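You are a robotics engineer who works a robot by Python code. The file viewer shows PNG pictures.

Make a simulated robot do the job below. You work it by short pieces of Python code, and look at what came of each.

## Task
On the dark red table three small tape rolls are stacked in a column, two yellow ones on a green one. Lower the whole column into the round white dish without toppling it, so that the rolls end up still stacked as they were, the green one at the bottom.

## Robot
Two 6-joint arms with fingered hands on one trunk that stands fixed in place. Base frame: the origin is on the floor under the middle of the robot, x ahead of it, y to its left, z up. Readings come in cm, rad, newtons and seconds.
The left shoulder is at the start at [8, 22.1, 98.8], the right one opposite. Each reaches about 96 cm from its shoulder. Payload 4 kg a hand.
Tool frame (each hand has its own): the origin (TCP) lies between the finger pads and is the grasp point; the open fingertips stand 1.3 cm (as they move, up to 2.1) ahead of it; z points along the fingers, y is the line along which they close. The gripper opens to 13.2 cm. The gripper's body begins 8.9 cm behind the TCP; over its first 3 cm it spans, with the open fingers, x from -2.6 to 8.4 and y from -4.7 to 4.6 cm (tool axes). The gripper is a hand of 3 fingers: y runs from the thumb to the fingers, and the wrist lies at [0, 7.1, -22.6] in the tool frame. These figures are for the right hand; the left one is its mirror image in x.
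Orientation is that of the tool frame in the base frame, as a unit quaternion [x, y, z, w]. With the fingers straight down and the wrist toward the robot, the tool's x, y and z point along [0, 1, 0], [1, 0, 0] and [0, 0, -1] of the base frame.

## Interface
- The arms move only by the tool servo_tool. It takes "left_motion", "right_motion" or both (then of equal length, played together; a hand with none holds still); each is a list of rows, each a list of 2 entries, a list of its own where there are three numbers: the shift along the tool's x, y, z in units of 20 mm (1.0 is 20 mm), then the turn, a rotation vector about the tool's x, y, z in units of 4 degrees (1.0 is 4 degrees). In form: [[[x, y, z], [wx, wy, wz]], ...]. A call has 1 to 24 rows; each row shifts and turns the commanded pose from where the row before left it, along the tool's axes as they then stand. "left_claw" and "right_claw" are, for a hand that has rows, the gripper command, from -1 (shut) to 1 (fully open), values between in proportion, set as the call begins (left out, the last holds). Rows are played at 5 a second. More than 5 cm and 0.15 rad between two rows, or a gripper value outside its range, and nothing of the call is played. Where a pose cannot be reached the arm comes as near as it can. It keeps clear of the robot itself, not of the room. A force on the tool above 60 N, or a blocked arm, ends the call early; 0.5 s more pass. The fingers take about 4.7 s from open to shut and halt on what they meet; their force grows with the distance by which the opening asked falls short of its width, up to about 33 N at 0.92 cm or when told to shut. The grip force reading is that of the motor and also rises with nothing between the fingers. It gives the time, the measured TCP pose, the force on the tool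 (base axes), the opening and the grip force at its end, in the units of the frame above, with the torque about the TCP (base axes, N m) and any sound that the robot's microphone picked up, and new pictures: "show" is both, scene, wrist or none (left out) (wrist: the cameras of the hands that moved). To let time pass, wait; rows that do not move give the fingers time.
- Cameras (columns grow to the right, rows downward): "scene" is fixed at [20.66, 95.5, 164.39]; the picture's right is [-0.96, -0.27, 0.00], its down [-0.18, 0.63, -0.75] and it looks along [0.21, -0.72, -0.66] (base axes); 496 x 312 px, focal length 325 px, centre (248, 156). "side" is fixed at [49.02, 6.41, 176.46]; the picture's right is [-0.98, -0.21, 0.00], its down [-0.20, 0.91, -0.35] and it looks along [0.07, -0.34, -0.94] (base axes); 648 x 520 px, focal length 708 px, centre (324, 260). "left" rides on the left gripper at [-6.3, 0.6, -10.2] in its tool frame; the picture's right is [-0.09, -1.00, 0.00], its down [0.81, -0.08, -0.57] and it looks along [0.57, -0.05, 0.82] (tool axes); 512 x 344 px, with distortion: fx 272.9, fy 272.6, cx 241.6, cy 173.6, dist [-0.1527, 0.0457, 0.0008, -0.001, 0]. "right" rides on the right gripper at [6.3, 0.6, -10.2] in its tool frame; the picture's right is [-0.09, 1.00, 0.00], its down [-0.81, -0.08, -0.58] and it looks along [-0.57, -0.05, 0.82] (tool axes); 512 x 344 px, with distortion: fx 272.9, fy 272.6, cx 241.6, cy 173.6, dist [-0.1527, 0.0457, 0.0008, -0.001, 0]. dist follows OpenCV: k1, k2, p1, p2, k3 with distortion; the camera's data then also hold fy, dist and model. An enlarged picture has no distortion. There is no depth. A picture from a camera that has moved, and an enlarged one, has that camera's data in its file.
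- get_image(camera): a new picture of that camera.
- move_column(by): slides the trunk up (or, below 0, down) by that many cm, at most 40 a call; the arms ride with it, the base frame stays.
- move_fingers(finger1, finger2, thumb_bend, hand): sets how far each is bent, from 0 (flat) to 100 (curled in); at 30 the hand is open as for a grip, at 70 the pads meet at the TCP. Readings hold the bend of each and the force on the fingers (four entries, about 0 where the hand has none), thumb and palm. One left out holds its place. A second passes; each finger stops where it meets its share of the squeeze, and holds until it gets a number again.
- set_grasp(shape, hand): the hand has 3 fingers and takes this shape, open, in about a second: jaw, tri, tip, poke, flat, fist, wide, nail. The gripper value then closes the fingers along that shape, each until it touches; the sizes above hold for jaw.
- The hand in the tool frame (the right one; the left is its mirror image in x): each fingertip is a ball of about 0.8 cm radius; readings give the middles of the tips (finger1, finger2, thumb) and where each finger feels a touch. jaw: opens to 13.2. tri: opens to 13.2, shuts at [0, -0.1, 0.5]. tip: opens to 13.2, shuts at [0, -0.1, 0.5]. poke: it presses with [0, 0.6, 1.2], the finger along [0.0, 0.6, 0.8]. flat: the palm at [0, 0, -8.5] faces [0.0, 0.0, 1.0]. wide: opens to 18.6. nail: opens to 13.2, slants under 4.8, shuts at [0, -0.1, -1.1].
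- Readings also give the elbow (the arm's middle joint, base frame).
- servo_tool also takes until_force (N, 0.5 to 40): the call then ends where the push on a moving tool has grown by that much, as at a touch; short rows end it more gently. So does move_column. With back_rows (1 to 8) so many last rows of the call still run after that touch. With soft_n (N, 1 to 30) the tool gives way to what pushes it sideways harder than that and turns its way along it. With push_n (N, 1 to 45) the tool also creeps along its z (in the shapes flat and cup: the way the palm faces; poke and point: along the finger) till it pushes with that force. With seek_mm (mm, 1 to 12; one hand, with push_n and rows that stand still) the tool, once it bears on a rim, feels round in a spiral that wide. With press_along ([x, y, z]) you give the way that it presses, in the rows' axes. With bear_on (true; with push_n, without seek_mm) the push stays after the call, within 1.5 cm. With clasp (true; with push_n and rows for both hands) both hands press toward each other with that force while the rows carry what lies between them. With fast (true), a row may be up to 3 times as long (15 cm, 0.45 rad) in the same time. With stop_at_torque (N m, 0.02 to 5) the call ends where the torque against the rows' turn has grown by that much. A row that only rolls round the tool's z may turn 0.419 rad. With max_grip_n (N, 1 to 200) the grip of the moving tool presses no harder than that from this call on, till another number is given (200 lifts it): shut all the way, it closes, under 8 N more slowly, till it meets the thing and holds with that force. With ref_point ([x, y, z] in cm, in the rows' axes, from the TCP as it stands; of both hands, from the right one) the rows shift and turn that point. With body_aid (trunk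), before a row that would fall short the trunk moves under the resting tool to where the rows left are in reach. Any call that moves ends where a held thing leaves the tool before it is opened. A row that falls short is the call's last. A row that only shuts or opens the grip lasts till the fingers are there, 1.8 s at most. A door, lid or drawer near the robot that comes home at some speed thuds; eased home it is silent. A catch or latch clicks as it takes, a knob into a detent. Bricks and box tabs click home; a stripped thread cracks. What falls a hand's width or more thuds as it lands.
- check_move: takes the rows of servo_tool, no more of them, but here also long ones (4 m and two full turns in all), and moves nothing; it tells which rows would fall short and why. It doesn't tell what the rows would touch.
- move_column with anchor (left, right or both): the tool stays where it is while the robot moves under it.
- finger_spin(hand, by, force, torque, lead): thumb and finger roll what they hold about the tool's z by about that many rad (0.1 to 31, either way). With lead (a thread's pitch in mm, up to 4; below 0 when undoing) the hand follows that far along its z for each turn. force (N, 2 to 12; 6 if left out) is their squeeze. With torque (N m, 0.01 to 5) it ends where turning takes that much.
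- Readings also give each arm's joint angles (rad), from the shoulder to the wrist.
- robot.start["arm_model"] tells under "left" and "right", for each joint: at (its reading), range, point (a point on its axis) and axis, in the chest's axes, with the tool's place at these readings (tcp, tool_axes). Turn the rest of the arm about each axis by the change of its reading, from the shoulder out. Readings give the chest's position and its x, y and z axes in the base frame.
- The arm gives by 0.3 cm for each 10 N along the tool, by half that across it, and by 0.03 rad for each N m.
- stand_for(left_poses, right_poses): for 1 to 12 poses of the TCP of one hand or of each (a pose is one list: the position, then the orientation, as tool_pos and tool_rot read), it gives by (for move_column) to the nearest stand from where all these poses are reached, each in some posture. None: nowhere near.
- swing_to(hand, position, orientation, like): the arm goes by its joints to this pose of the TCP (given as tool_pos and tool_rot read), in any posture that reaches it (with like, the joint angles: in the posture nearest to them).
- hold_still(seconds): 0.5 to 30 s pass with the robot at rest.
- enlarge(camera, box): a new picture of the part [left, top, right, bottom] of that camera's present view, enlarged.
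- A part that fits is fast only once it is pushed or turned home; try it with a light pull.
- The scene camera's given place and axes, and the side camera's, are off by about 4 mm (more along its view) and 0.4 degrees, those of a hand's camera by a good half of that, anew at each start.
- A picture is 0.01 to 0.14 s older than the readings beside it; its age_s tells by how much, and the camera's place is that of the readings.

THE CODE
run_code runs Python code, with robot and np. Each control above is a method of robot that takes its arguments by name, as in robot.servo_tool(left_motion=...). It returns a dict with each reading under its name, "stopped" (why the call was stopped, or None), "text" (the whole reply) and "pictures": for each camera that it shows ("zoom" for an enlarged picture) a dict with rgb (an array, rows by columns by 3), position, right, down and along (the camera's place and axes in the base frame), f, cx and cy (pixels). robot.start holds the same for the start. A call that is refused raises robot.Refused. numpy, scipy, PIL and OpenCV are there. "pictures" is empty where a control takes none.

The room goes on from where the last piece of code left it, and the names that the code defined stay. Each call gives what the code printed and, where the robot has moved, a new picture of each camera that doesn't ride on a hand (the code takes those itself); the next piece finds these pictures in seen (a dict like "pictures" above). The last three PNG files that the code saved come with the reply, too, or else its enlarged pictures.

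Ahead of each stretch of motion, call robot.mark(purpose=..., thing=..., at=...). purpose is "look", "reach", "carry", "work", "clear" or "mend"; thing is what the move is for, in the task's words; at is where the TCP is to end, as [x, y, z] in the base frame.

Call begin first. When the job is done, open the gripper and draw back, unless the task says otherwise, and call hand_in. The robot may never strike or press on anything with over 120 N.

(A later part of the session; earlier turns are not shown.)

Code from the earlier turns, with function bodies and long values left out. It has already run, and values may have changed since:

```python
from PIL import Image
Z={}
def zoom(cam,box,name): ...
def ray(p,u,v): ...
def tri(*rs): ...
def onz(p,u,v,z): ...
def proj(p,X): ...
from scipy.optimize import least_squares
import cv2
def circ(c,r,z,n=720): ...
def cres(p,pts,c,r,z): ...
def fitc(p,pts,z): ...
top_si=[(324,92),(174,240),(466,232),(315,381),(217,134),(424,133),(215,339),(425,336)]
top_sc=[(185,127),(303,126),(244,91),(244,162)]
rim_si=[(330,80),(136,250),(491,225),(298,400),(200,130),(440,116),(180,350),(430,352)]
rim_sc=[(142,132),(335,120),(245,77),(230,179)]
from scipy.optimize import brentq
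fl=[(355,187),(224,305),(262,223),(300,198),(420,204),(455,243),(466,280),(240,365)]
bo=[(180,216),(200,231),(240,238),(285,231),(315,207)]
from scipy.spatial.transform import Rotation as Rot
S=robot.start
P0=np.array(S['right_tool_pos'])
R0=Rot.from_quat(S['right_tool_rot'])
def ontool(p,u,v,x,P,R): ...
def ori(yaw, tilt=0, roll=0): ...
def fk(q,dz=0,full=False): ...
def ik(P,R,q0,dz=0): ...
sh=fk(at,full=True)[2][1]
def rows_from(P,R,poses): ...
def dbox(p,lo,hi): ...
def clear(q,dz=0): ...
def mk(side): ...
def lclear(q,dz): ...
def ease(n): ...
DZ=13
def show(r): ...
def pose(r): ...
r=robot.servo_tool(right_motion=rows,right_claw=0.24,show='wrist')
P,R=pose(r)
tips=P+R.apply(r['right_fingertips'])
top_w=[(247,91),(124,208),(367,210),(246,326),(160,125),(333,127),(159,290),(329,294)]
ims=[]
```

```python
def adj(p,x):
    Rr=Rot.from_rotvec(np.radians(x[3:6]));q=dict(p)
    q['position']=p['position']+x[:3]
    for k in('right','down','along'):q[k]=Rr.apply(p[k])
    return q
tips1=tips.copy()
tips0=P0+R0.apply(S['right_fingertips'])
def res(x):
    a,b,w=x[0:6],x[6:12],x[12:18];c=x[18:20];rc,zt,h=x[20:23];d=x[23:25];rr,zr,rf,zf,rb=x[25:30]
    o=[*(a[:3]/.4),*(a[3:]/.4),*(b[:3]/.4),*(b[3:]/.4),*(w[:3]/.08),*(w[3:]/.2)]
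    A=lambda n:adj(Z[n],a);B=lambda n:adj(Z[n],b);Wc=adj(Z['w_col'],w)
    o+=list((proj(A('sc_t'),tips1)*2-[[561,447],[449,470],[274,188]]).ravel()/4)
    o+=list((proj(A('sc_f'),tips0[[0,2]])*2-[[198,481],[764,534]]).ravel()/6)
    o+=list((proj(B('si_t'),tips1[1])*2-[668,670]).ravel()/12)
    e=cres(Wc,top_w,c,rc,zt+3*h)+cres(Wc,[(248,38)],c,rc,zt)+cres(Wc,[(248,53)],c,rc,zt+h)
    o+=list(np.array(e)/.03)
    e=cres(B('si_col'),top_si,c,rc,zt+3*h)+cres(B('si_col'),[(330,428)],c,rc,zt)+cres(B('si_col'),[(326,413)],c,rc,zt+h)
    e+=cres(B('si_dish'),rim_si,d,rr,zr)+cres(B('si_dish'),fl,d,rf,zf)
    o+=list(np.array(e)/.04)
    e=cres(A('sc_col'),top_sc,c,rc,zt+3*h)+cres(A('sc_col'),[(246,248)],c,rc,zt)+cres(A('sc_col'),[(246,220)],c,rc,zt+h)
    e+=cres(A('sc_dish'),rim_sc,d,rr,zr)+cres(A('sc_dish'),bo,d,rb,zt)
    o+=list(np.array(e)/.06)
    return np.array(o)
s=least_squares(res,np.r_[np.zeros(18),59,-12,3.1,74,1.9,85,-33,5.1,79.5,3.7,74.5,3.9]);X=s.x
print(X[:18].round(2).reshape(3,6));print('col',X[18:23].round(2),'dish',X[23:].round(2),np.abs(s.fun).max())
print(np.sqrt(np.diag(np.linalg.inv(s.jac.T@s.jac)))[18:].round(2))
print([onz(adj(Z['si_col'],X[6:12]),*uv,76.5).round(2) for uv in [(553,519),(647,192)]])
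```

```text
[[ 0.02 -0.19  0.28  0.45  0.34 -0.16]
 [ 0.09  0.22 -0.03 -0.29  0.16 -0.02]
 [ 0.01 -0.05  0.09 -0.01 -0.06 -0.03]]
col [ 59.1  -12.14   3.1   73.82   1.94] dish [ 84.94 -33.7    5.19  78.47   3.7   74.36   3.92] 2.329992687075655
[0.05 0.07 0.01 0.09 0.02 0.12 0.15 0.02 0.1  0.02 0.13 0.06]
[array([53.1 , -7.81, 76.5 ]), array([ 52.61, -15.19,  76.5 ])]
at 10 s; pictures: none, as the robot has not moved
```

```python
COL=X[18:20].copy();TZ=X[21];DISH=X[23:25].copy()
G=np.array([.02,.05,.5])
qn=np.array(r['right_joint angles'])
for t,ro,yd in [(-.3,-6.5,138),(-.3,-8,136),(-.3,-9,135),(-.8,-9,135)]:
    RG=ori(122,t,ro);RD=ori(yd,t,ro);RM=ori(130,t,ro)
    PG=np.array([*COL,TZ+1.35])-RG.apply(G);PD=np.array([*DISH,78.4])-RD.apply(G)
    print(t,ro,(PG+RG.apply([[1.14,3.78,.55],[-1.14,3.78,.57],[.04,-3.93,.46]]))[:,2]-TZ)
    ps=[(PG+[0,0,6],RM),(PG,RG),(PG+[0,0,6],RG),((PG+PD)/2+[0,0,6],RM),(PD+[0,0,3.5],RD),(PD,RD),(PD+[.4,-.3,0],RD)]
    for p,rr in ps:
        q,e=ik(p,rr,qn,DZ);print(f"    {q.round(2)} e{e:.1f} c{clear(q,DZ):.1f} d{np.linalg.norm(fk(q,DZ,True)[2][5]-sh-[0,0,DZ]):.1f}")
    print(robot.check_move(right_motion=rows_from(P,R,ps))['text'])
```

```text
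-0.3 -6.5 [1.15400608 1.39223471 1.40831743]
    [-0.3   0.5   0.    1.93  2.5   1.93  0.82] e0.0 c6.6 d47.2
    [-0.31  0.42  0.    1.85  2.45  1.87  1.02] e0.0 c5.8 d49.4
    [-0.31  0.52  0.    1.9   2.42  1.99  0.92] e0.0 c6.4 d48.0
    [-0.05  0.76  0.    1.49  2.66  1.69  0.76] e0.0 c4.5 d57.9
    [0.13 1.19 0.   0.59 2.81 1.15 0.69] e0.0 c15.4 d70.8
    [0.13 1.17 0.   0.52 2.79 1.07 0.72] e0.0 c14.4 d71.2
    [0.13 1.22 0.   0.43 2.79 1.02 0.73] e0.0 c15.8 d71.7
every row is in reach
right fingertips at the last pose, as now bent (base frame): [[81.0, -31.6, 78.0], [82.6, -29.8, 78.3], [89.1, -37.3, 78.3]]
-0.3 -8 [1.12508539 1.42259062 1.40766589]
    [-0.29  0.49  0.    1.95  2.51  1.92  0.84] e0.0 c6.7 d46.7
    [-0.31  0.4   0.    1.87  2.46  1.86  1.03] e0.0 c6.1 d48.8
    [-0.31  0.5   0.    1.92  2.43  1.98  0.93] e0.0 c6.6 d47.5
    [-0.04  0.75  0.    1.51  2.67  1.68  0.77] e0.0 c4.4 d57.4
    [0.13 1.17 0.   0.63 2.81 1.16 0.72] e0.0 c14.7 d70.5
    [0.13 1.15 0.   0.57 2.8  1.09 0.75] e0.0 c13.7 d71.0
    [0.13 1.19 0.   0.49 2.79 1.05 0.76] e0.0 c14.8 d71.4
every row is in reach
right fingertips at the last pose, as now bent (base frame): [[81.1, -31.4, 77.9], [82.7, -29.7, 78.3], [89.0, -37.4, 78.3]]
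-0.3 -9 [1.10588192 1.44279411 1.40721748]
    [-0.29  0.48  0.    1.96  2.52  1.92  0.85] e0.0 c6.9 d46.3
    [-0.31  0.4   0.    1.88  2.47  1.85  1.04] e0.0 c6.3 d48.5
    [-0.31  0.49  0.    1.93  2.44  1.97  0.94] e0.0 c6.7 d47.1
    [-0.04  0.74  0.    1.53  2.69  1.68  0.78] e0.0 c4.3 d57.1
    [0.13 1.16 0.   0.66 2.81 1.17 0.74] e0.0 c14.3 d70.3
    [0.13 1.14 0.   0.6  2.8  1.1  0.77] e0.0 c13.2 d70.8
    [0.13 1.17 0.   0.53 2.8  1.06 0.78] e0.0 c14.2 d71.2
every row is in reach
right fingertips at the last pose, as now bent (base frame): [[81.1, -31.4, 77.9], [82.8, -29.7, 78.3], [88.9, -37.4, 78.4]]
-0.8 -9 [1.07335194 1.41023591 1.44194478]
    [-0.29  0.48  0.    1.96  2.51  1.91  0.85] e0.0 c6.9 d46.3
    [-0.31  0.39  0.    1.88  2.46  1.85  1.04] e0.0 c6.4 d48.5
    [-0.31  0.49  0.    1.93  2.43  1.96  0.94] e0.0 c6.7 d47.1
    [-0.04  0.73  0.    1.53  2.68  1.67  0.78] e0.0 c4.3 d57.0
    [0.13 1.15 0.   0.67 2.81 1.17 0.74] e0.0 c14.0 d70.2
    [0.13 1.12 0.   0.62 2.79 1.1  0.77] e0.0 c12.8 d70.6
    [0.13 1.16 0.   0.55 2.79 1.07 0.78] e0.0 c13.8 d71.1
every row is in reach
right fingertips at the last pose, as now bent (base frame): [[81.1, -31.4, 77.9], [82.8, -29.7, 78.3], [88.9, -37.4, 78.4]]
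at 10 s; pictures: scene, side
```

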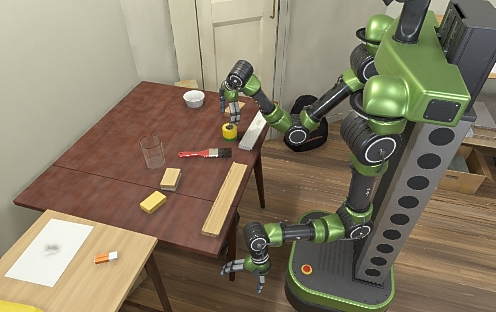

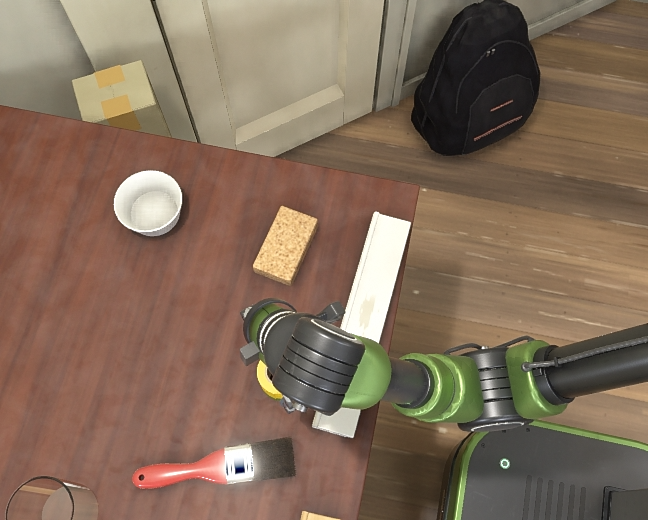

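```python
from scipy.spatial.transform import Slerp
T,RO=-.5,-8.5
RG=ori(122,T,RO);RD=ori(136,T,RO)
PG=np.array([*COL,TZ+1.35])-RG.apply(G)
sl=Slerp([0,1],Rot.concatenate([R,RG]))
path=[]
for s in ease(14):
    a=min(1,s/.4);b=min(1,s/.7)
    path.append((np.r_[P[:2]+(PG-P)[:2]*a,P[2]+(PG-P)[2]*s],sl(b)))
robot.mark(purpose='reach',thing='green tape roll at the bottom of the column',at=PG.tolist())
r=robot.servo_tool(right_motion=rows_from(P,R,path),right_claw=0.17,until_force=8,show='wrist');show(r);print(PG,RG.as_quat())
Image.fromarray(r['pictures']['right']['rgb']).resize((1024,688),Image.BICUBIC).save('w.png');W2=r['pictures']['right']
zoom('scene',[205,112,255,150],'sc_g')
Image.fromarray(Z['sc_g']['rgb']).resize((992,624),Image.BICUBIC).save('sc_g.png')
P,R=pose(r);tips=P+R.apply(r['right_fingertips']);print(tips,proj(adj(Z['sc_g'],X[:6]),tips)*2)
```

```text
stopped None
time_s 15.1
right_tool_pos [58.98, -12.2, 75.62]
right_tool_rot [-0.277, 0.958, 0.018, 0.072]
right_ft_force [0.2, -0.6, 0.9]
right_moment [0.06, 0.06, 0.03]
right_grip_width 7.7
right_gripper_force 0.0
right_bend [47.0, 47.0, 46.0]
right_finger forces [2.0, 0.0, 0.0, 0.0, 0.0, 0.0]
right_fingertips [[1.14, 4.63, 0.59], [-1.19, 4.57, 0.58], [-0.1, -4.91, 0.38]]
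right_joint angles [-0.311, 0.396, 0.0, 1.887, 2.468, 1.859, 1.031]
right_elbow [25.23, -16.82, 78.45]
chest position [0.19, 0.16, 111.89]
left_ft_force [-0.1, 0.2, -0.4]
right_touch: [[1.55, 4.81, 1.34], -, -]
[ 59.07397125 -12.20278261  75.67267588] [-0.27518762  0.95852015  0.01624413  0.07243636]
sc_g {'position': array([ 20.66,  95.5 , 164.39]), 'right': array([-0.9615, -0.2747,  0.    ]), 'down': array([-0.1811,  0.634 , -0.7518]), 'along': array([ 0.2065, -0.7229, -0.6594]), 'f': 2672.0, 'cx': 395.8, 'cy': 361.3, 'age_s': 0.096} (312, 496, 3)
[[ 55.63298193  -8.84170727  74.84286427]
 [ 57.61198734  -7.66263971  75.19774068]
 [ 61.73086799 -16.2722635   75.28549243]] [[579.8903883  491.25707563]
 [494.56256252 494.93072758]
 [449.98554922 276.74741017]]
at 15 s; pictures: scene, side, w.png, sc_g.png
```

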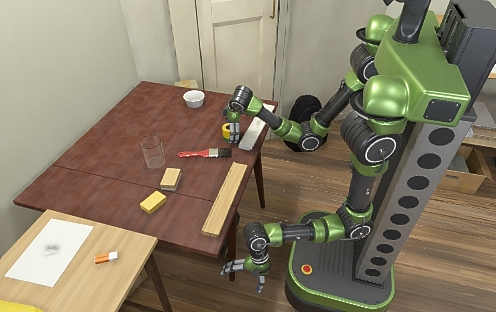

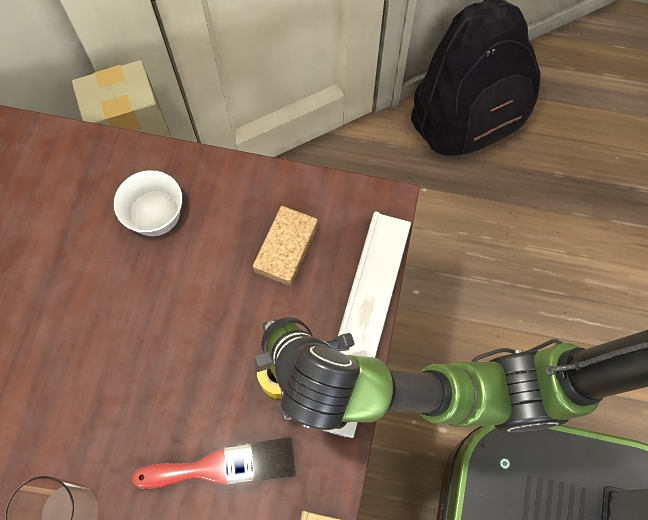

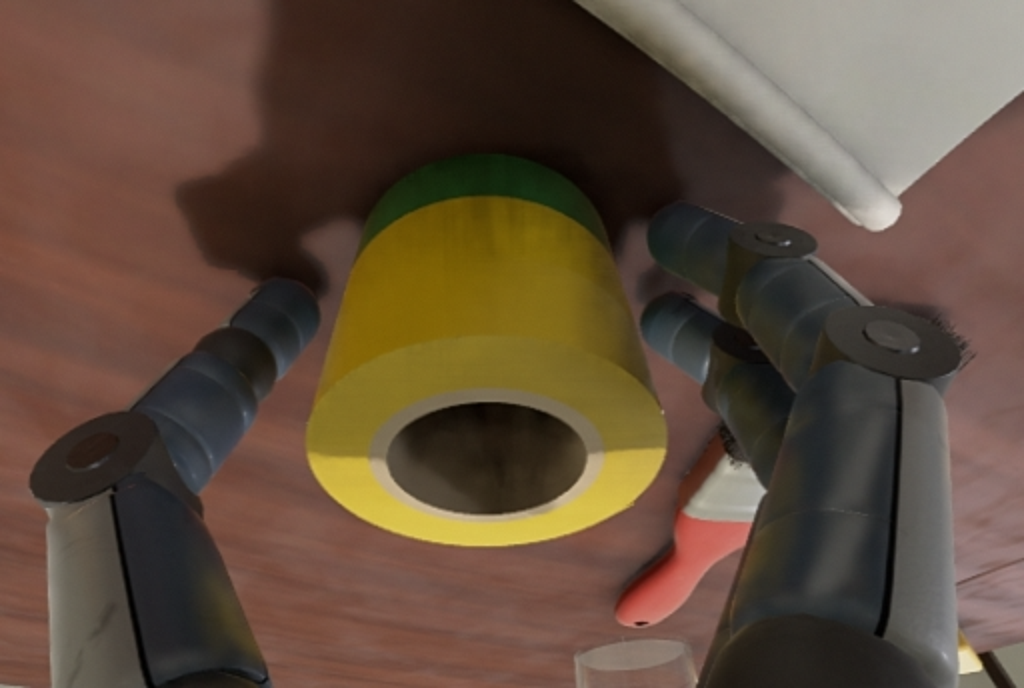

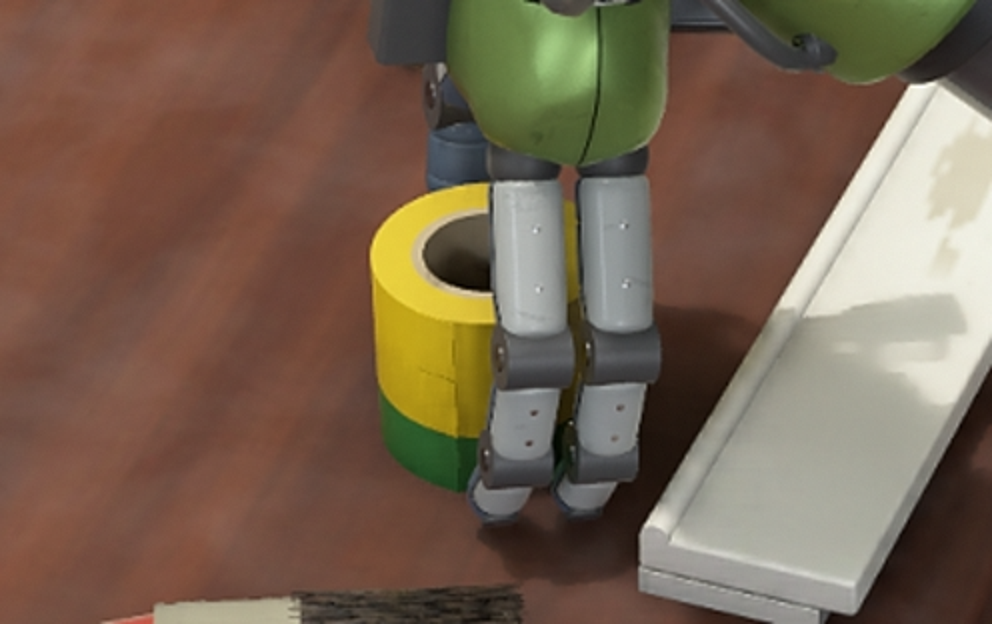

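```python
def undist(p,pts):
    K=np.array([[p['f'],0,p['cx']],[0,p['fy'],p['cy']],[0,0,1]])
    n=cv2.undistortPoints(np.array(pts,float).reshape(-1,1,2),K,np.array(p['dist'])).reshape(-1,2)
    return n*p['f']+[p['cx'],p['cy']]
print('touch z',(P+R.apply([1.55,4.81,1.34]))[2])
U=lambda pts:undist(W2,np.array(pts)/2)
tp=U([(306,440),(667,437),(487,547),(487,336),(360,517),(615,515)])
for z in (79.6,79.7,79.8,79.9):
    c,e=fitc(W2,tp,z);print(z,c.round(2),round(e,2),[round(brentq(lambda zz:cres(W2,U([uv]),c[:2],c[2],zz)[0],70,79),2) for uv in [(487,154),(487,196)]])
```

```text
touch z 74.03950548049453
79.6 [ 58.82 -12.19   3.  ] 0.02 [73.96, 75.82]
79.7 [ 58.69 -12.26   2.94] 0.02 [74.16, 75.99]
79.8 [ 58.56 -12.33   2.89] 0.02 [74.37, 76.16]
79.9 [ 58.43 -12.4    2.83] 0.02 [74.58, 76.34]
at 15 s; pictures: none, as the robot has not moved
```

```python
zoom('right',[120,60,370,285],'w2')
zoom('right',[290,85,390,195],'w2f')
zoom('right',[100,115,200,200],'w2t')
for n in ['w2','w2f','w2t']:
    im=cv2.resize(Z[n]['rgb'],None,fx=2,fy=2,interpolation=cv2.INTER_CUBIC)
    im=(255*(im/255.)**.6).astype(np.uint8)
    for t in tips:
        d=t-Z[n]['position'];a=np.cross(d,[0,0,1]);a/=np.linalg.norm(a);b=np.cross(d,a);b/=np.linalg.norm(b)
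        th=np.linspace(0,6.3,60)[:,None]
        cv2.polylines(im,[(2*proj(Z[n],t+.8*(a*np.cos(th)+b*np.sin(th)))).astype(np.int32)],False,(255,0,0),1)
    Image.fromarray(im).save(n+'.png');print(2*proj(Z[n],tips))
```

```text
w2 {'position': array([ 51.97, -15.84,  84.84]), 'right': array([-0.4568,  0.8895,  0.0081]), 'down': array([0.6478, 0.3264, 0.6884]), 'along': array([ 0.6097,  0.3197, -0.7253]), 'f': 393.8, 'cx': 249.9, 'cy': 174.8, 'age_s': 0.115} (346, 512, 3)
w2f {'position': array([ 51.97, -15.84,  84.84]), 'right': array([-0.4568,  0.8895,  0.0081]), 'down': array([0.6478, 0.3264, 0.6884]), 'along': array([ 0.6097,  0.3197, -0.7253]), 'f': 805.8, 'cx': -49.7, 'cy': 279.4, 'age_s': 0.115} (346, 512, 3)
w2t {'position': array([ 51.97, -15.84,  84.84]), 'right': array([-0.4568,  0.8895,  0.0081]), 'down': array([0.6478, 0.3264, 0.6884]), 'along': array([ 0.6097,  0.3197, -0.7253]), 'f': 1058.9, 'cx': 624.9, 'cy': 238.9, 'age_s': 0.115} (346, 512, 3)
[[800.1998733  200.10366134]
 [778.57994674 330.66044915]
 [195.66905947 325.16623417]]
[[ 515.28313332  252.89814706]
 [ 471.04408605  520.04558132]
 [-721.71770411  508.80322878]]
[[2057.55374768   75.81505078]
 [1999.41931337  426.87290402]
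 [ 432.01367972  412.09935338]]
at 15 s; pictures: w2.png, w2f.png, w2t.png
```

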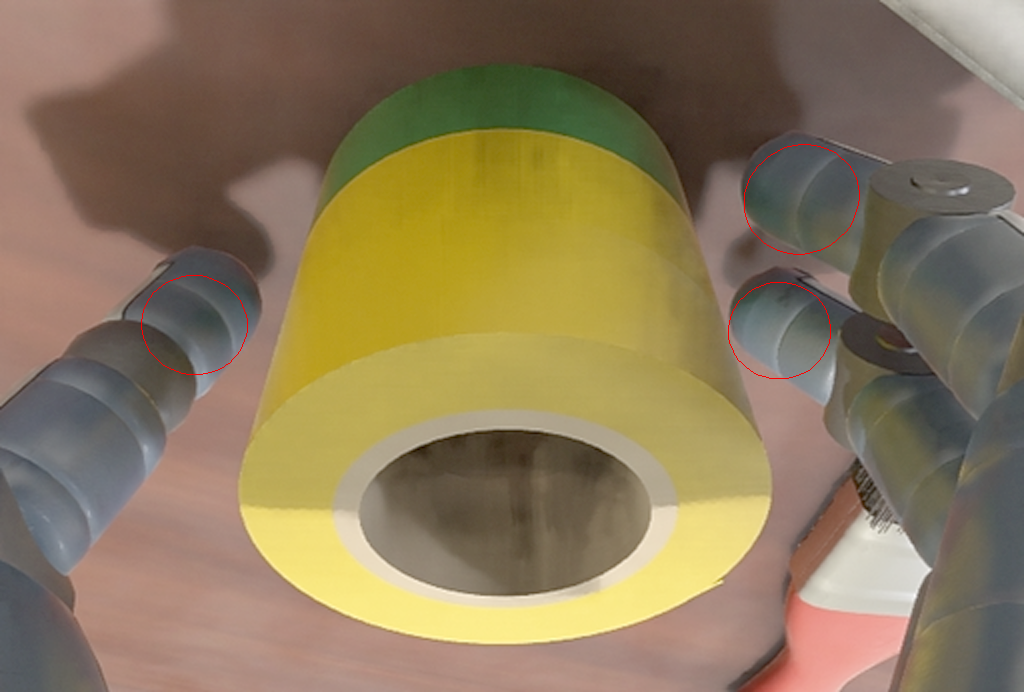

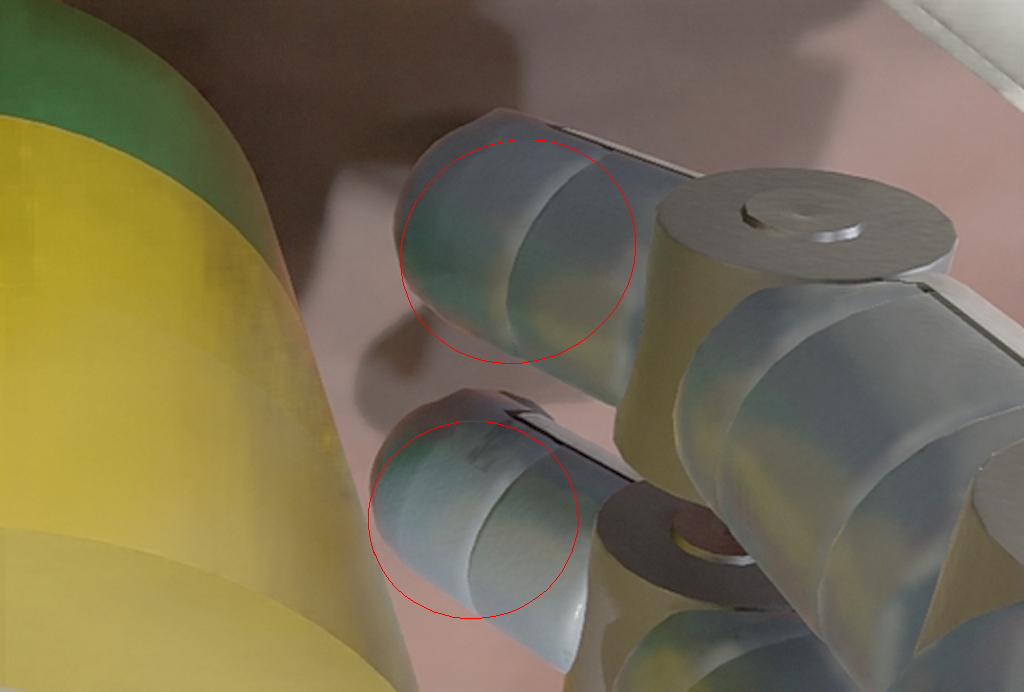

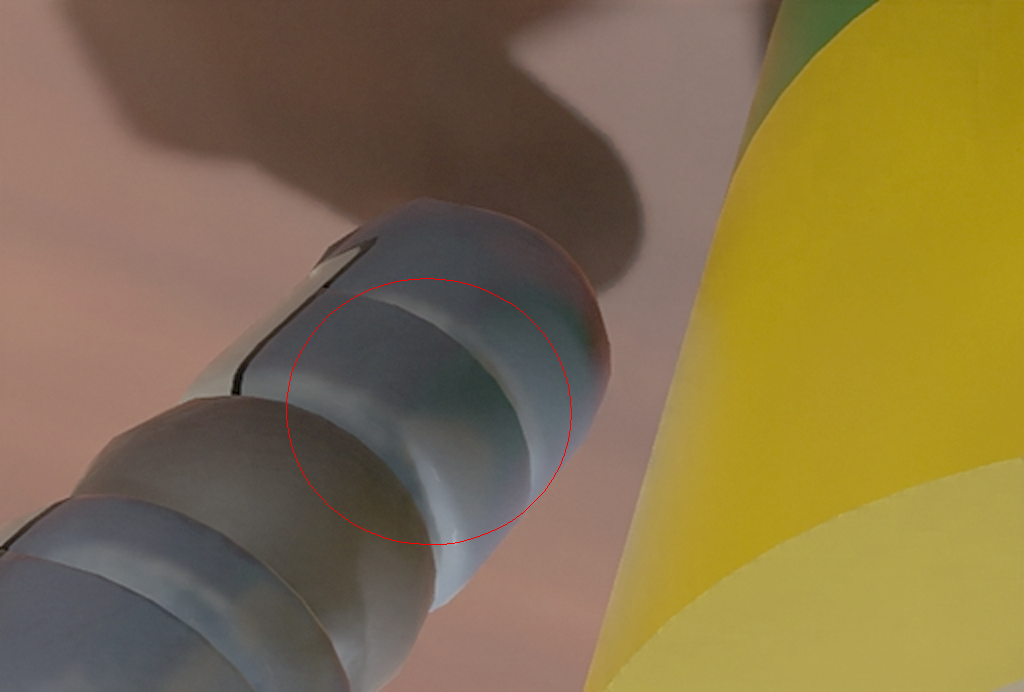

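```python
def intool(p,P,R): return R.inv().apply(p['position']-P),[R.inv().apply(p[k]).round(4) for k in('right','down','along')]
print(intool(Z['w2'],P,R))
P1=np.array([59.26,-11.58,85.75]);R1=Rot.from_quat([-0.38,0.923,0.017,0.051]);print(intool(Z['w_col'],P1,R1))
def fixcam(p,P,R):
    q=dict(p);q['position']=P+R.apply([6.3,.6,-10.2])
    al=np.array([-.572,-.054,.818]);al/=np.linalg.norm(al);ri=np.array([-.094,.9956,0]);ri-=al*(ri@al);ri/=np.linalg.norm(ri)
    q['along']=R.apply(al);q['right']=R.apply(ri);q['down']=R.apply(np.cross(al,ri));return q
tp=np.array([(239,492),(772,485),(508,644),(505,332),(310,595),(700,593),(330,375),(690,381)])/2
for cam in (Z['w2'],fixcam(Z['w2'],P,R)):
  print(2*proj(cam,tips))
  for z in (79.4,79.5,79.6,79.7,79.8):
    c,e=fitc(cam,tp,z);print(z,c.round(2),round(e,2),[round(brentq(lambda zz:cres(cam,[np.array(uv)/2],c[:2],c[2],zz)[0],70,79),2) for uv in [(505,64),(505,128)]])
```

```text
(array([  6.42015065,   0.60975483, -10.28629985]), [array([-8.90e-02,  9.96e-01, -3.00e-04]), array([-0.8159, -0.0731, -0.5736]), array([-0.5714, -0.0508,  0.8191])])
(array([  6.26181644,   0.64558722, -10.16451534]), [array([-9.140e-02,  9.958e-01, -1.000e-04]), array([-0.8144, -0.0748, -0.5755]), array([-0.5731, -0.0525,  0.8178])])
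[[800.1998733  200.10366134]
 [778.57994674 330.66044915]
 [195.66905947 325.16623417]]
79.4 [ 59.09 -12.06   3.11] 0.05 [73.48, 75.43]
79.5 [ 58.96 -12.13   3.05] 0.05 [73.69, 75.61]
79.6 [ 58.83 -12.2    2.99] 0.05 [73.89, 75.78]
79.7 [ 58.7  -12.26   2.93] 0.05 [74.1, 75.95]
79.8 [ 58.57 -12.33   2.88] 0.05 [74.31, 76.12]
[[806.07330681 192.42252455]
 [784.24811533 325.20821902]
 [194.93321809 321.93803924]]
79.4 [ 59.16 -12.06   3.08] 0.05 [73.56, 75.48]
79.5 [ 59.03 -12.13   3.02] 0.05 [73.76, 75.66]
79.6 [ 58.9  -12.2    2.96] 0.05 [73.97, 75.83]
79.7 [ 58.76 -12.27   2.9 ] 0.05 [74.18, 76.0]
79.8 [ 58.63 -12.34   2.85] 0.05 [74.39, 76.17]
at 15 s; pictures: none, as the robot has not moved
```

```python
PG2=P+[.03,0,.22]
robot.mark(purpose='reach',thing='green tape roll at the bottom of the column',at=PG2.tolist())
r=robot.servo_tool(right_motion=rows_from(P,R,[(PG2,R)]*9),right_claw=-1,max_grip_n=7,show='wrist');show(r)
W3=r['pictures']['right'];Image.fromarray(W3['rgb']).resize((1024,688),Image.BICUBIC).save('w.png')
zoom('scene',[205,112,255,150],'sc_g')
P,R=pose(r);tips=P+R.apply(r['right_fingertips']);print(tips,r.get('right_touch'))
```

```text
stopped None
time_s 17.1
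right_tool_pos [58.95, -12.29, 75.77]
right_tool_rot [-0.277, 0.958, 0.018, 0.075]
right_ft_force [0.6, -0.4, -0.5]
right_moment [-0.01, 0.0, -0.01]
right_grip_width 5.51
right_gripper_force 7.4
right_bend [53.0, 53.0, 53.0]
right_finger forces [3.3, 3.2, 0.1, 0.1, 6.4, 0.0]
right_fingertips [[1.19, 3.49, 0.49], [-1.32, 3.55, 0.49], [-0.04, -3.67, 0.35]]
right_joint angles [-0.311, 0.393, 0.0, 1.894, 2.468, 1.857, 1.035]
right_elbow [24.85, -16.67, 78.46]
chest position [0.21, 0.16, 111.88]
left_ft_force [0.5, 1.0, 0.2]
right_touch: [[1.0, 2.91, 0.48], [-0.9, 2.91, 0.47], [0.0, -2.97, 0.46]]
sc_g {'position': array([ 20.66,  95.5 , 164.39]), 'right': array([-0.9615, -0.2747,  0.    ]), 'down': array([-0.1811,  0.634 , -0.7518]), 'along': array([ 0.2065, -0.7229, -0.6594]), 'f': 2672.0, 'cx': 395.8, 'cy': 361.3, 'age_s': 0.086} (312, 496, 3)
[[ 56.16055851  -9.92843063  75.07840307]
 [ 58.2253323   -8.55289814  75.46352584]
 [ 60.98702923 -15.34696736  75.45621271]] [[1.0, 2.91, 0.48], [-0.9, 2.91, 0.47], [0.0, -2.97, 0.46]]
at 17 s; pictures: scene, side, w.png, sc_g.png
```

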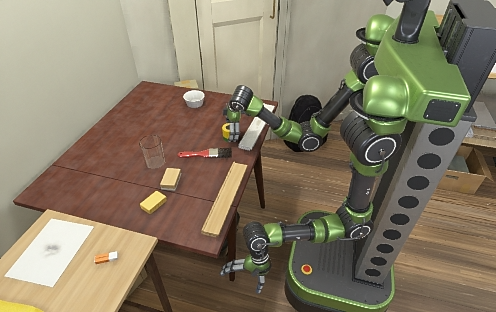

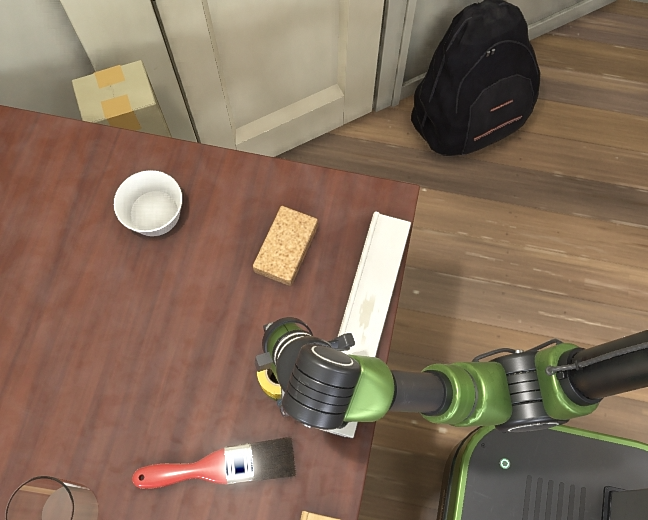

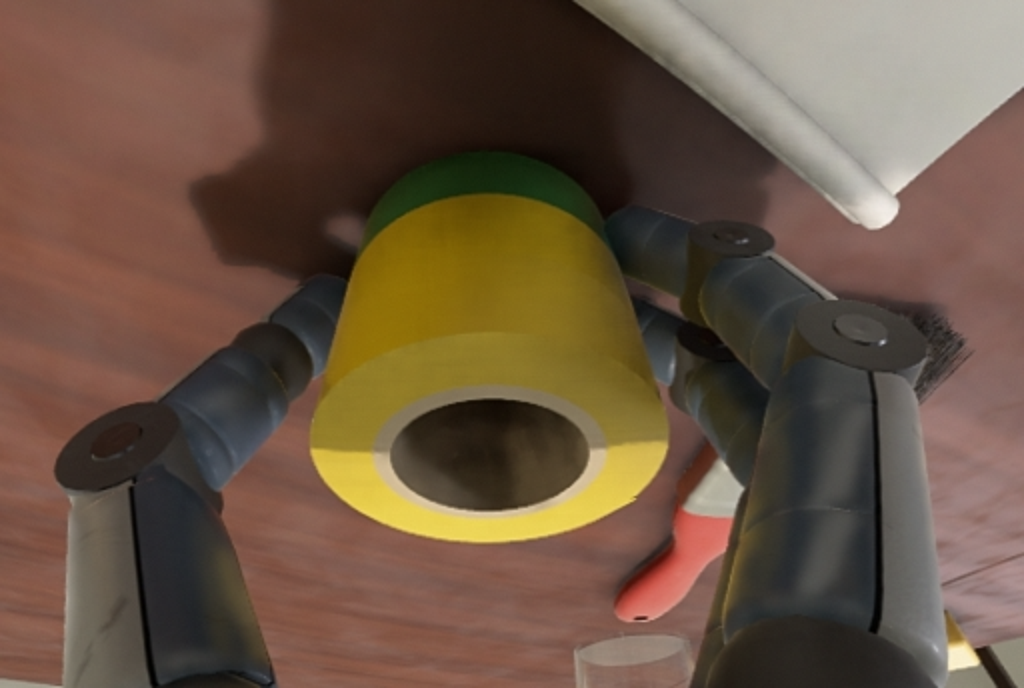

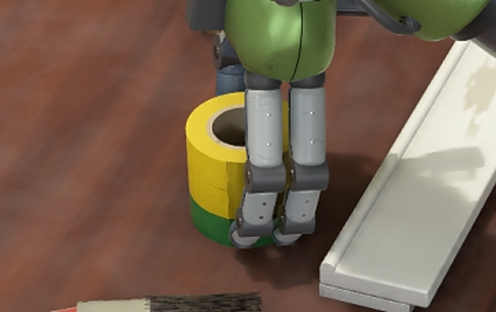

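```python
PGm,RGm=P.copy(),R
PU=P+[0,0,6.0]
robot.mark(purpose='carry',thing='column of tape rolls',at=PU.tolist())
r=robot.servo_tool(right_motion=rows_from(P,R,[(P+(PU-P)*s,R) for s in ease(8)]),show='wrist');show(r)
W4=r['pictures']['right'];Image.fromarray(W4['rgb']).resize((1024,688),Image.BICUBIC).save('w.png')
zoom('scene',[200,100,260,145],'sc_g')
P,R=pose(r)
```

```text
stopped None
time_s 19.1
right_tool_pos [59.1, -12.12, 81.89]
right_tool_rot [-0.278, 0.958, 0.018, 0.075]
right_ft_force [-0.2, 0.4, -1.0]
right_moment [0.0, 0.02, 0.02]
right_grip_width 5.51
right_gripper_force 7.3
right_bend [53.0, 53.0, 53.0]
right_finger forces [3.2, 3.2, 0.1, 0.0, 6.4, 0.1]
right_fingertips [[1.19, 3.49, 0.49], [-1.32, 3.55, 0.49], [-0.04, -3.67, 0.35]]
right_joint angles [-0.311, 0.496, 0.0, 1.941, 2.433, 1.974, 0.932]
right_elbow [28.36, -15.71, 80.53]
chest position [0.23, 0.16, 111.88]
left_ft_force [-0.2, -0.5, 0.2]
right_touch: [[0.97, 2.97, 0.47], [-1.05, 3.06, 0.53], [0.03, -2.98, 0.44]]
sc_g {'position': array([ 20.66,  95.5 , 164.39]), 'right': array([-0.9615, -0.2747,  0.    ]), 'down': array([-0.1811,  0.634 , -0.7518]), 'along': array([ 0.2065, -0.7229, -0.6594]), 'f': 2256.3, 'cx': 372.8, 'cy': 388.3, 'age_s': 0.11} (312, 496, 3)
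at 19 s; pictures: scene, side, w.png, sc_g.png
```

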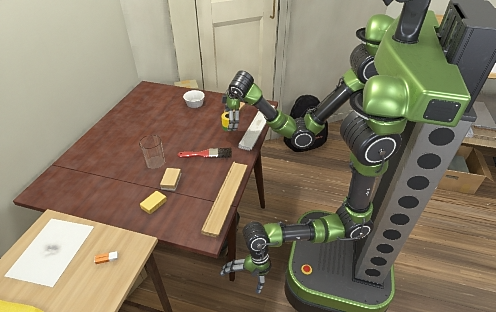

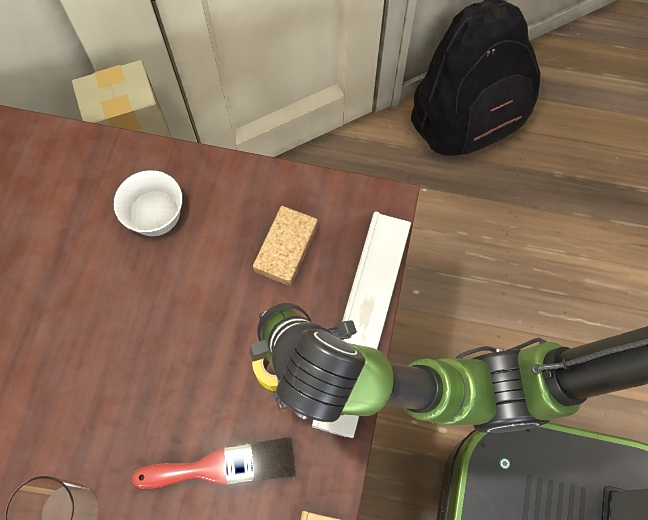

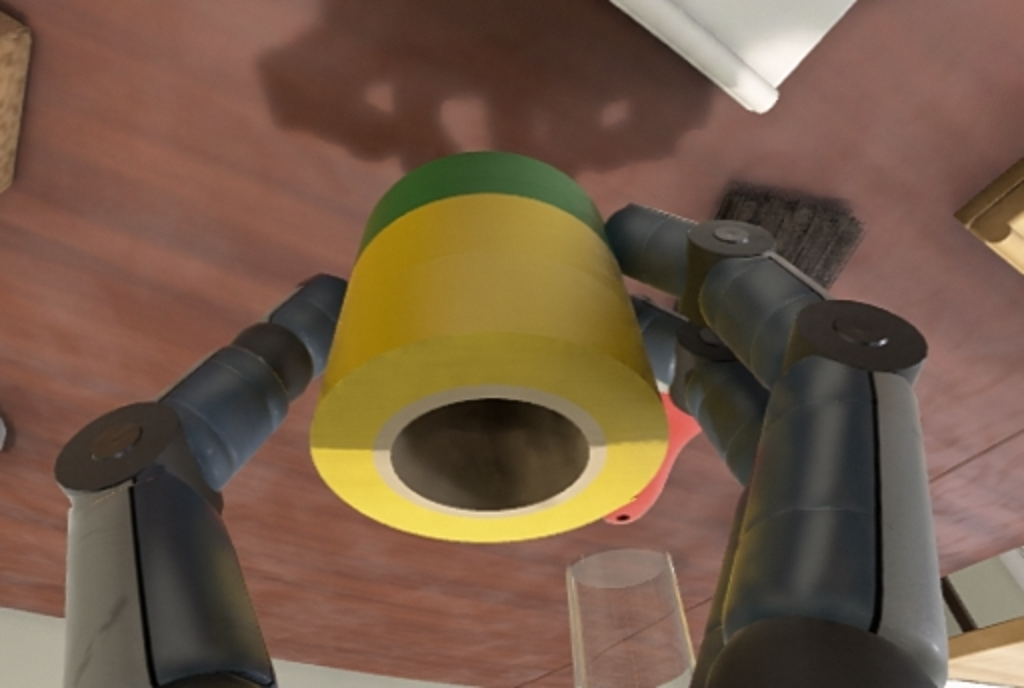

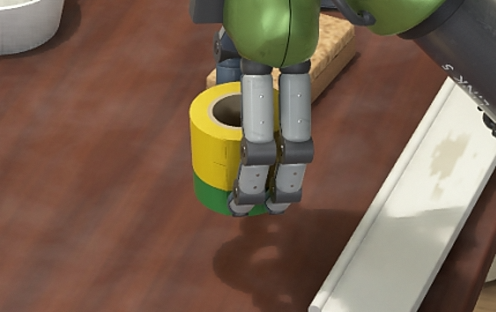

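```python
G=np.array([-.02,.03,.47])
RD=Rot.from_euler('z',14,degrees=True)*R
PA=np.r_[DISH-RD.apply(G)[:2],82.0]
path=[(P+(PA-P)*s+[0,0,1.5*np.sin(np.pi*s)],Rot.from_euler('z',14*s,degrees=True)*R) for s in ease(22)]
q=np.array(r['right_joint angles']);cl=[]
for p,rr in path:
    q,e=ik(p,rr,q,DZ);cl.append(round(clear(q,DZ),1))
print(cl,q)
rows=rows_from(P,R,path);t=robot.check_move(right_motion=rows)['text'];print(t)
if 'every row is in reach' in t and min(cl)>3:
    robot.mark(purpose='carry',thing='column of tape rolls to the round white dish',at=PA.tolist())
    r=robot.servo_tool(right_motion=rows,show='wrist');show(r);print(PA,RD.as_quat())
    W5=r['pictures']['right'];Image.fromarray(W5['rgb']).resize((1024,688),Image.BICUBIC).save('w.png')
    zoom('scene',[165,70,225,115],'sc_g')
    Image.fromarray(Z['sc_g']['rgb']).resize((992,624),Image.BICUBIC).save('sc_g.png')
    zoom('side',[85,140,205,255],'si_g')
    P,R=pose(r)
```

```text
[np.float64(6.6), np.float64(6.5), np.float64(6.3), np.float64(6.0), np.float64(5.5), np.float64(5.2), np.float64(4.8), np.float64(4.6), np.float64(4.3), np.float64(4.2), np.float64(4.4), np.float64(4.7), np.float64(5.4), np.float64(6.2), np.float64(7.2), np.float64(8.3), np.float64(9.5), np.float64(10.7), np.float64(11.9), np.float64(13.0), np.float64(13.7), np.float64(14.0)] [0.13266718 1.14881295 0.         0.65946641 2.82392423 1.15959703
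 0.71405905]
every row is in reach
right fingertips at the last pose, as now bent (base frame): [[81.5, -32.3, 81.1], [83.1, -30.5, 81.5], [87.5, -36.4, 81.4]]
stopped None
time_s 24.7
right_tool_pos [84.71, -33.7, 81.83]
right_tool_rot [-0.39, 0.918, 0.029, 0.073]
right_ft_force [-0.2, 0.3, -0.8]
right_moment [0.0, 0.0, 0.01]
right_grip_width 5.5
right_gripper_force 7.2
right_bend [53.0, 53.0, 53.0]
right_finger forces [3.2, 3.1, 0.0, 0.0, 6.5, 0.0]
right_fingertips [[1.19, 3.49, 0.49], [-1.32, 3.55, 0.49], [-0.04, -3.67, 0.35]]
right_joint angles [0.134, 1.127, 0.0, 0.709, 2.829, 1.185, 0.712]
right_elbow [43.18, -26.78, 99.03]
chest position [0.36, 0.02, 111.73]
left_ft_force [0.3, -0.3, -0.4]
right_touch: [[1.01, 2.89, 0.54], [-0.97, 2.99, 0.54], [0.0, -2.94, 0.38]]
[ 84.89798114 -33.78949408  82.        ] [-0.39248306  0.91652276  0.02699258  0.07221132]
sc_g {'position': array([ 20.66,  95.5 , 164.39]), 'right': array([-0.9615, -0.2747,  0.    ]), 'down': array([-0.1811,  0.634 , -0.7518]), 'along': array([ 0.2065, -0.7229, -0.6594]), 'f': 2256.3, 'cx': 615.5, 'cy': 596.3, 'age_s': 0.1} (312, 496, 3)
si_g {'position': array([ 49.02,   6.41, 176.46]), 'right': array([-0.9773, -0.2117,  0.    ]), 'down': array([-0.1981,  0.9148, -0.3519]), 'along': array([ 0.0745, -0.3439, -0.936 ]), 'f': 3199.8, 'cx': 1133.4, 'cy': 542.6, 'age_s': 0.088} (520, 648, 3)
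at 25 s; pictures: scene, side, w.png, sc_g.png, si_g.png
```

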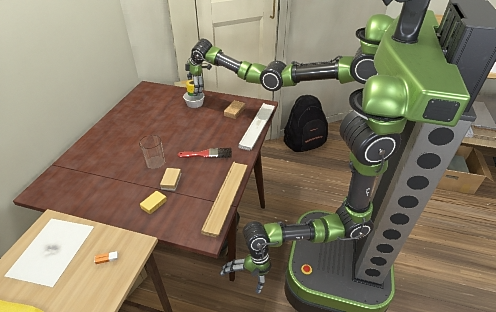

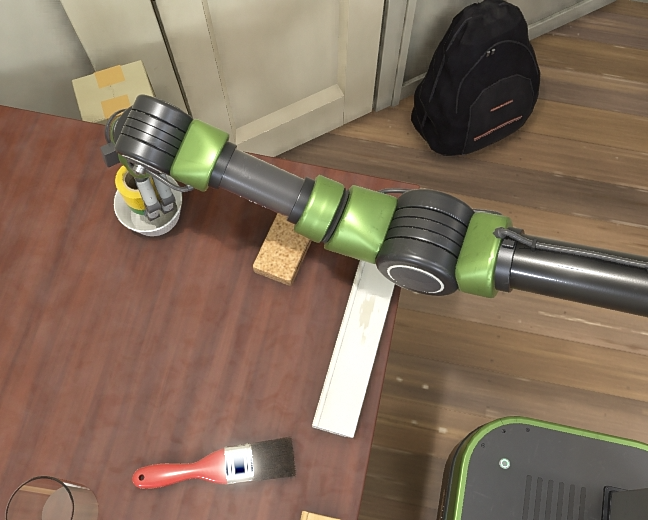

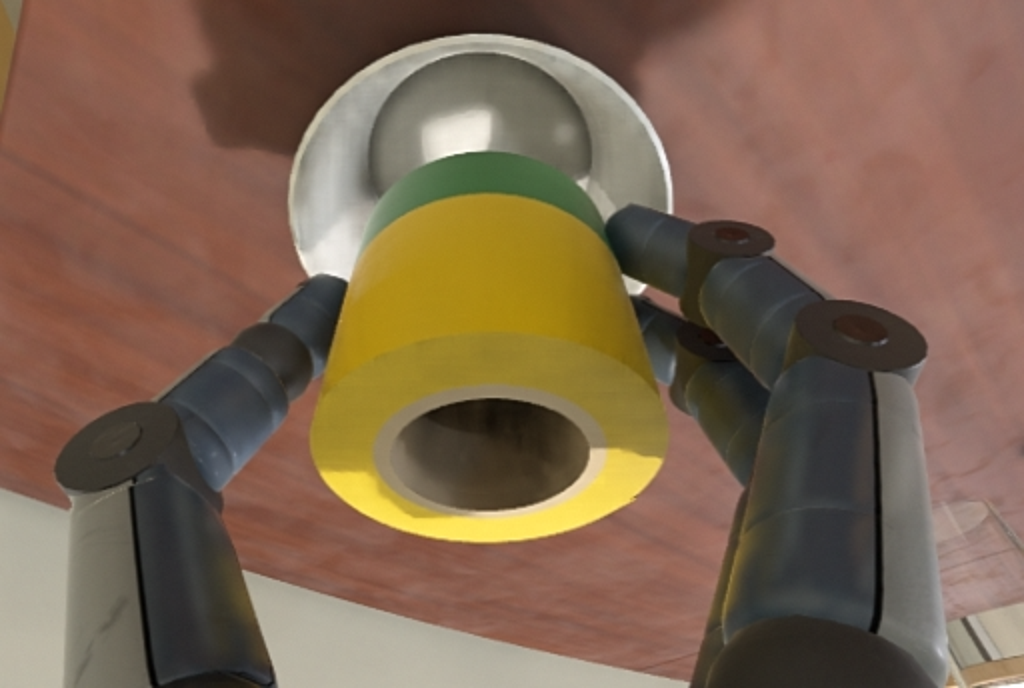

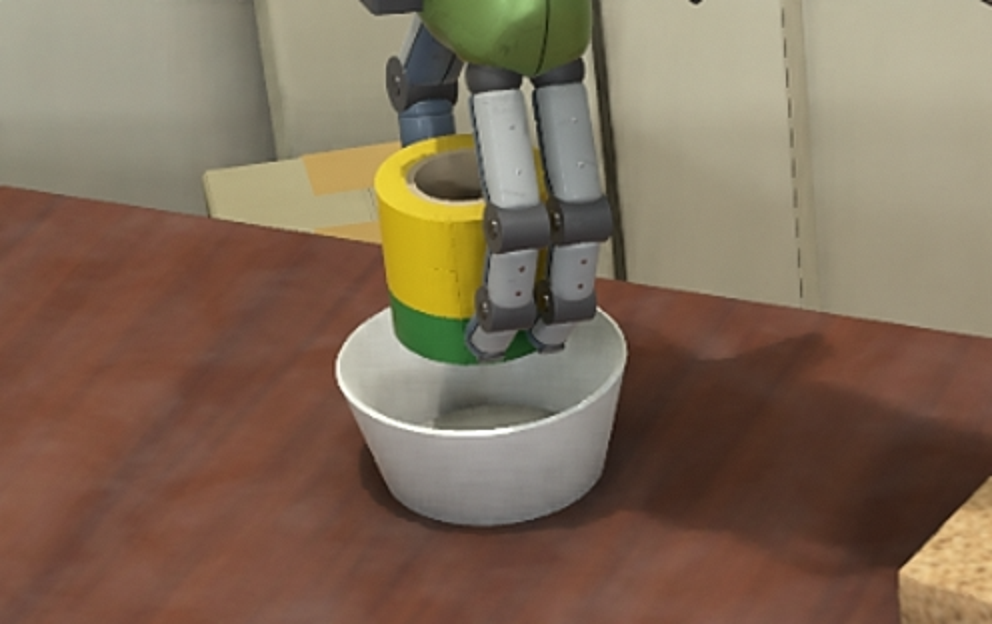

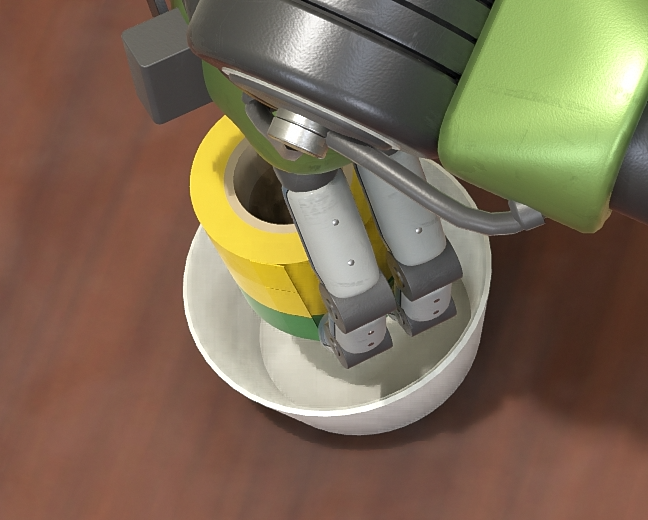

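```python
U=lambda pts:undist(W5,np.array(pts)/2)
cam=fixcam(W5,P,R)
rim=U([(482,33),(288,200),(674,195),(306,272),(340,86),(622,86),(400,47),(565,49),(644,290)])
flo=U([(482,53),(369,155),(593,155),(400,86),(562,86),(378,190)])
tp=U([(310,437),(668,435),(489,543),(489,332),(362,512),(617,511)])
def byr(cam,pts,rad,lo,hi):
    z=brentq(lambda z:fitc(cam,pts,z)[0][2]-rad,lo,hi);c,e=fitc(cam,pts,z);return np.r_[c[:2],z].round(2),round(e,2)
print('rim',byr(cam,rim,5.19,76,81));print('floor',byr(cam,flo,3.7,71,78));print('top',byr(cam,tp,3.1,83,88));print('grip',P+R.apply(G))
print('column tilt',(R*RGm.inv()).apply([0,0,1]))
B=adj(Z['si_g'],X[6:12]);A=adj(Z['sc_g'],X[:6])
g=P+R.apply(G);zb=g[2]-1.35
for cam_,n in ((B,'si_g'),(A,'sc_g')):
    im=cv2.resize(cam_['rgb'],None,fx=2,fy=2,interpolation=cv2.INTER_CUBIC)
    for c,rad,z in [(g,3.1,zb),(g,3.1,zb+1.94),(g,3.1,zb+5.82),(DISH,5.19,78.47)]:
        cv2.polylines(im,[(2*proj(cam_,circ(c,rad,z))).astype(np.int32)],False,(255,0,0),1)
    Image.fromarray(im).save(n+'.png')
for n,(u,v,x) in dict(f2=(731,236,2.05),f1=(859,331,2.2),t2=(270,360,0),t1=(118,446,1.1)).items():
    print(n,ontool(cam,*U([(u,v)])[0],x,P,R).round(2))
```

```text
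rim (array([ 84.86, -33.57,  78.27]), np.float64(0.02))
floor (array([ 84.9 , -33.48,  73.86]), np.float64(0.05))
top (array([ 84.8 , -33.49,  85.52]), np.float64(0.03))
grip [ 84.75443209 -33.61321031  81.36881312]
column tilt [ 3.94190198e-04 -4.43958421e-03  9.99990067e-01]
f2 [ 2.05  4.75 -1.19]
f1 [ 2.2   5.18 -4.62]
t2 [ 0.   -4.56 -1.05]
t1 [ 1.1  -5.55 -4.66]
at 25 s; pictures: si_g.png, sc_g.png
```

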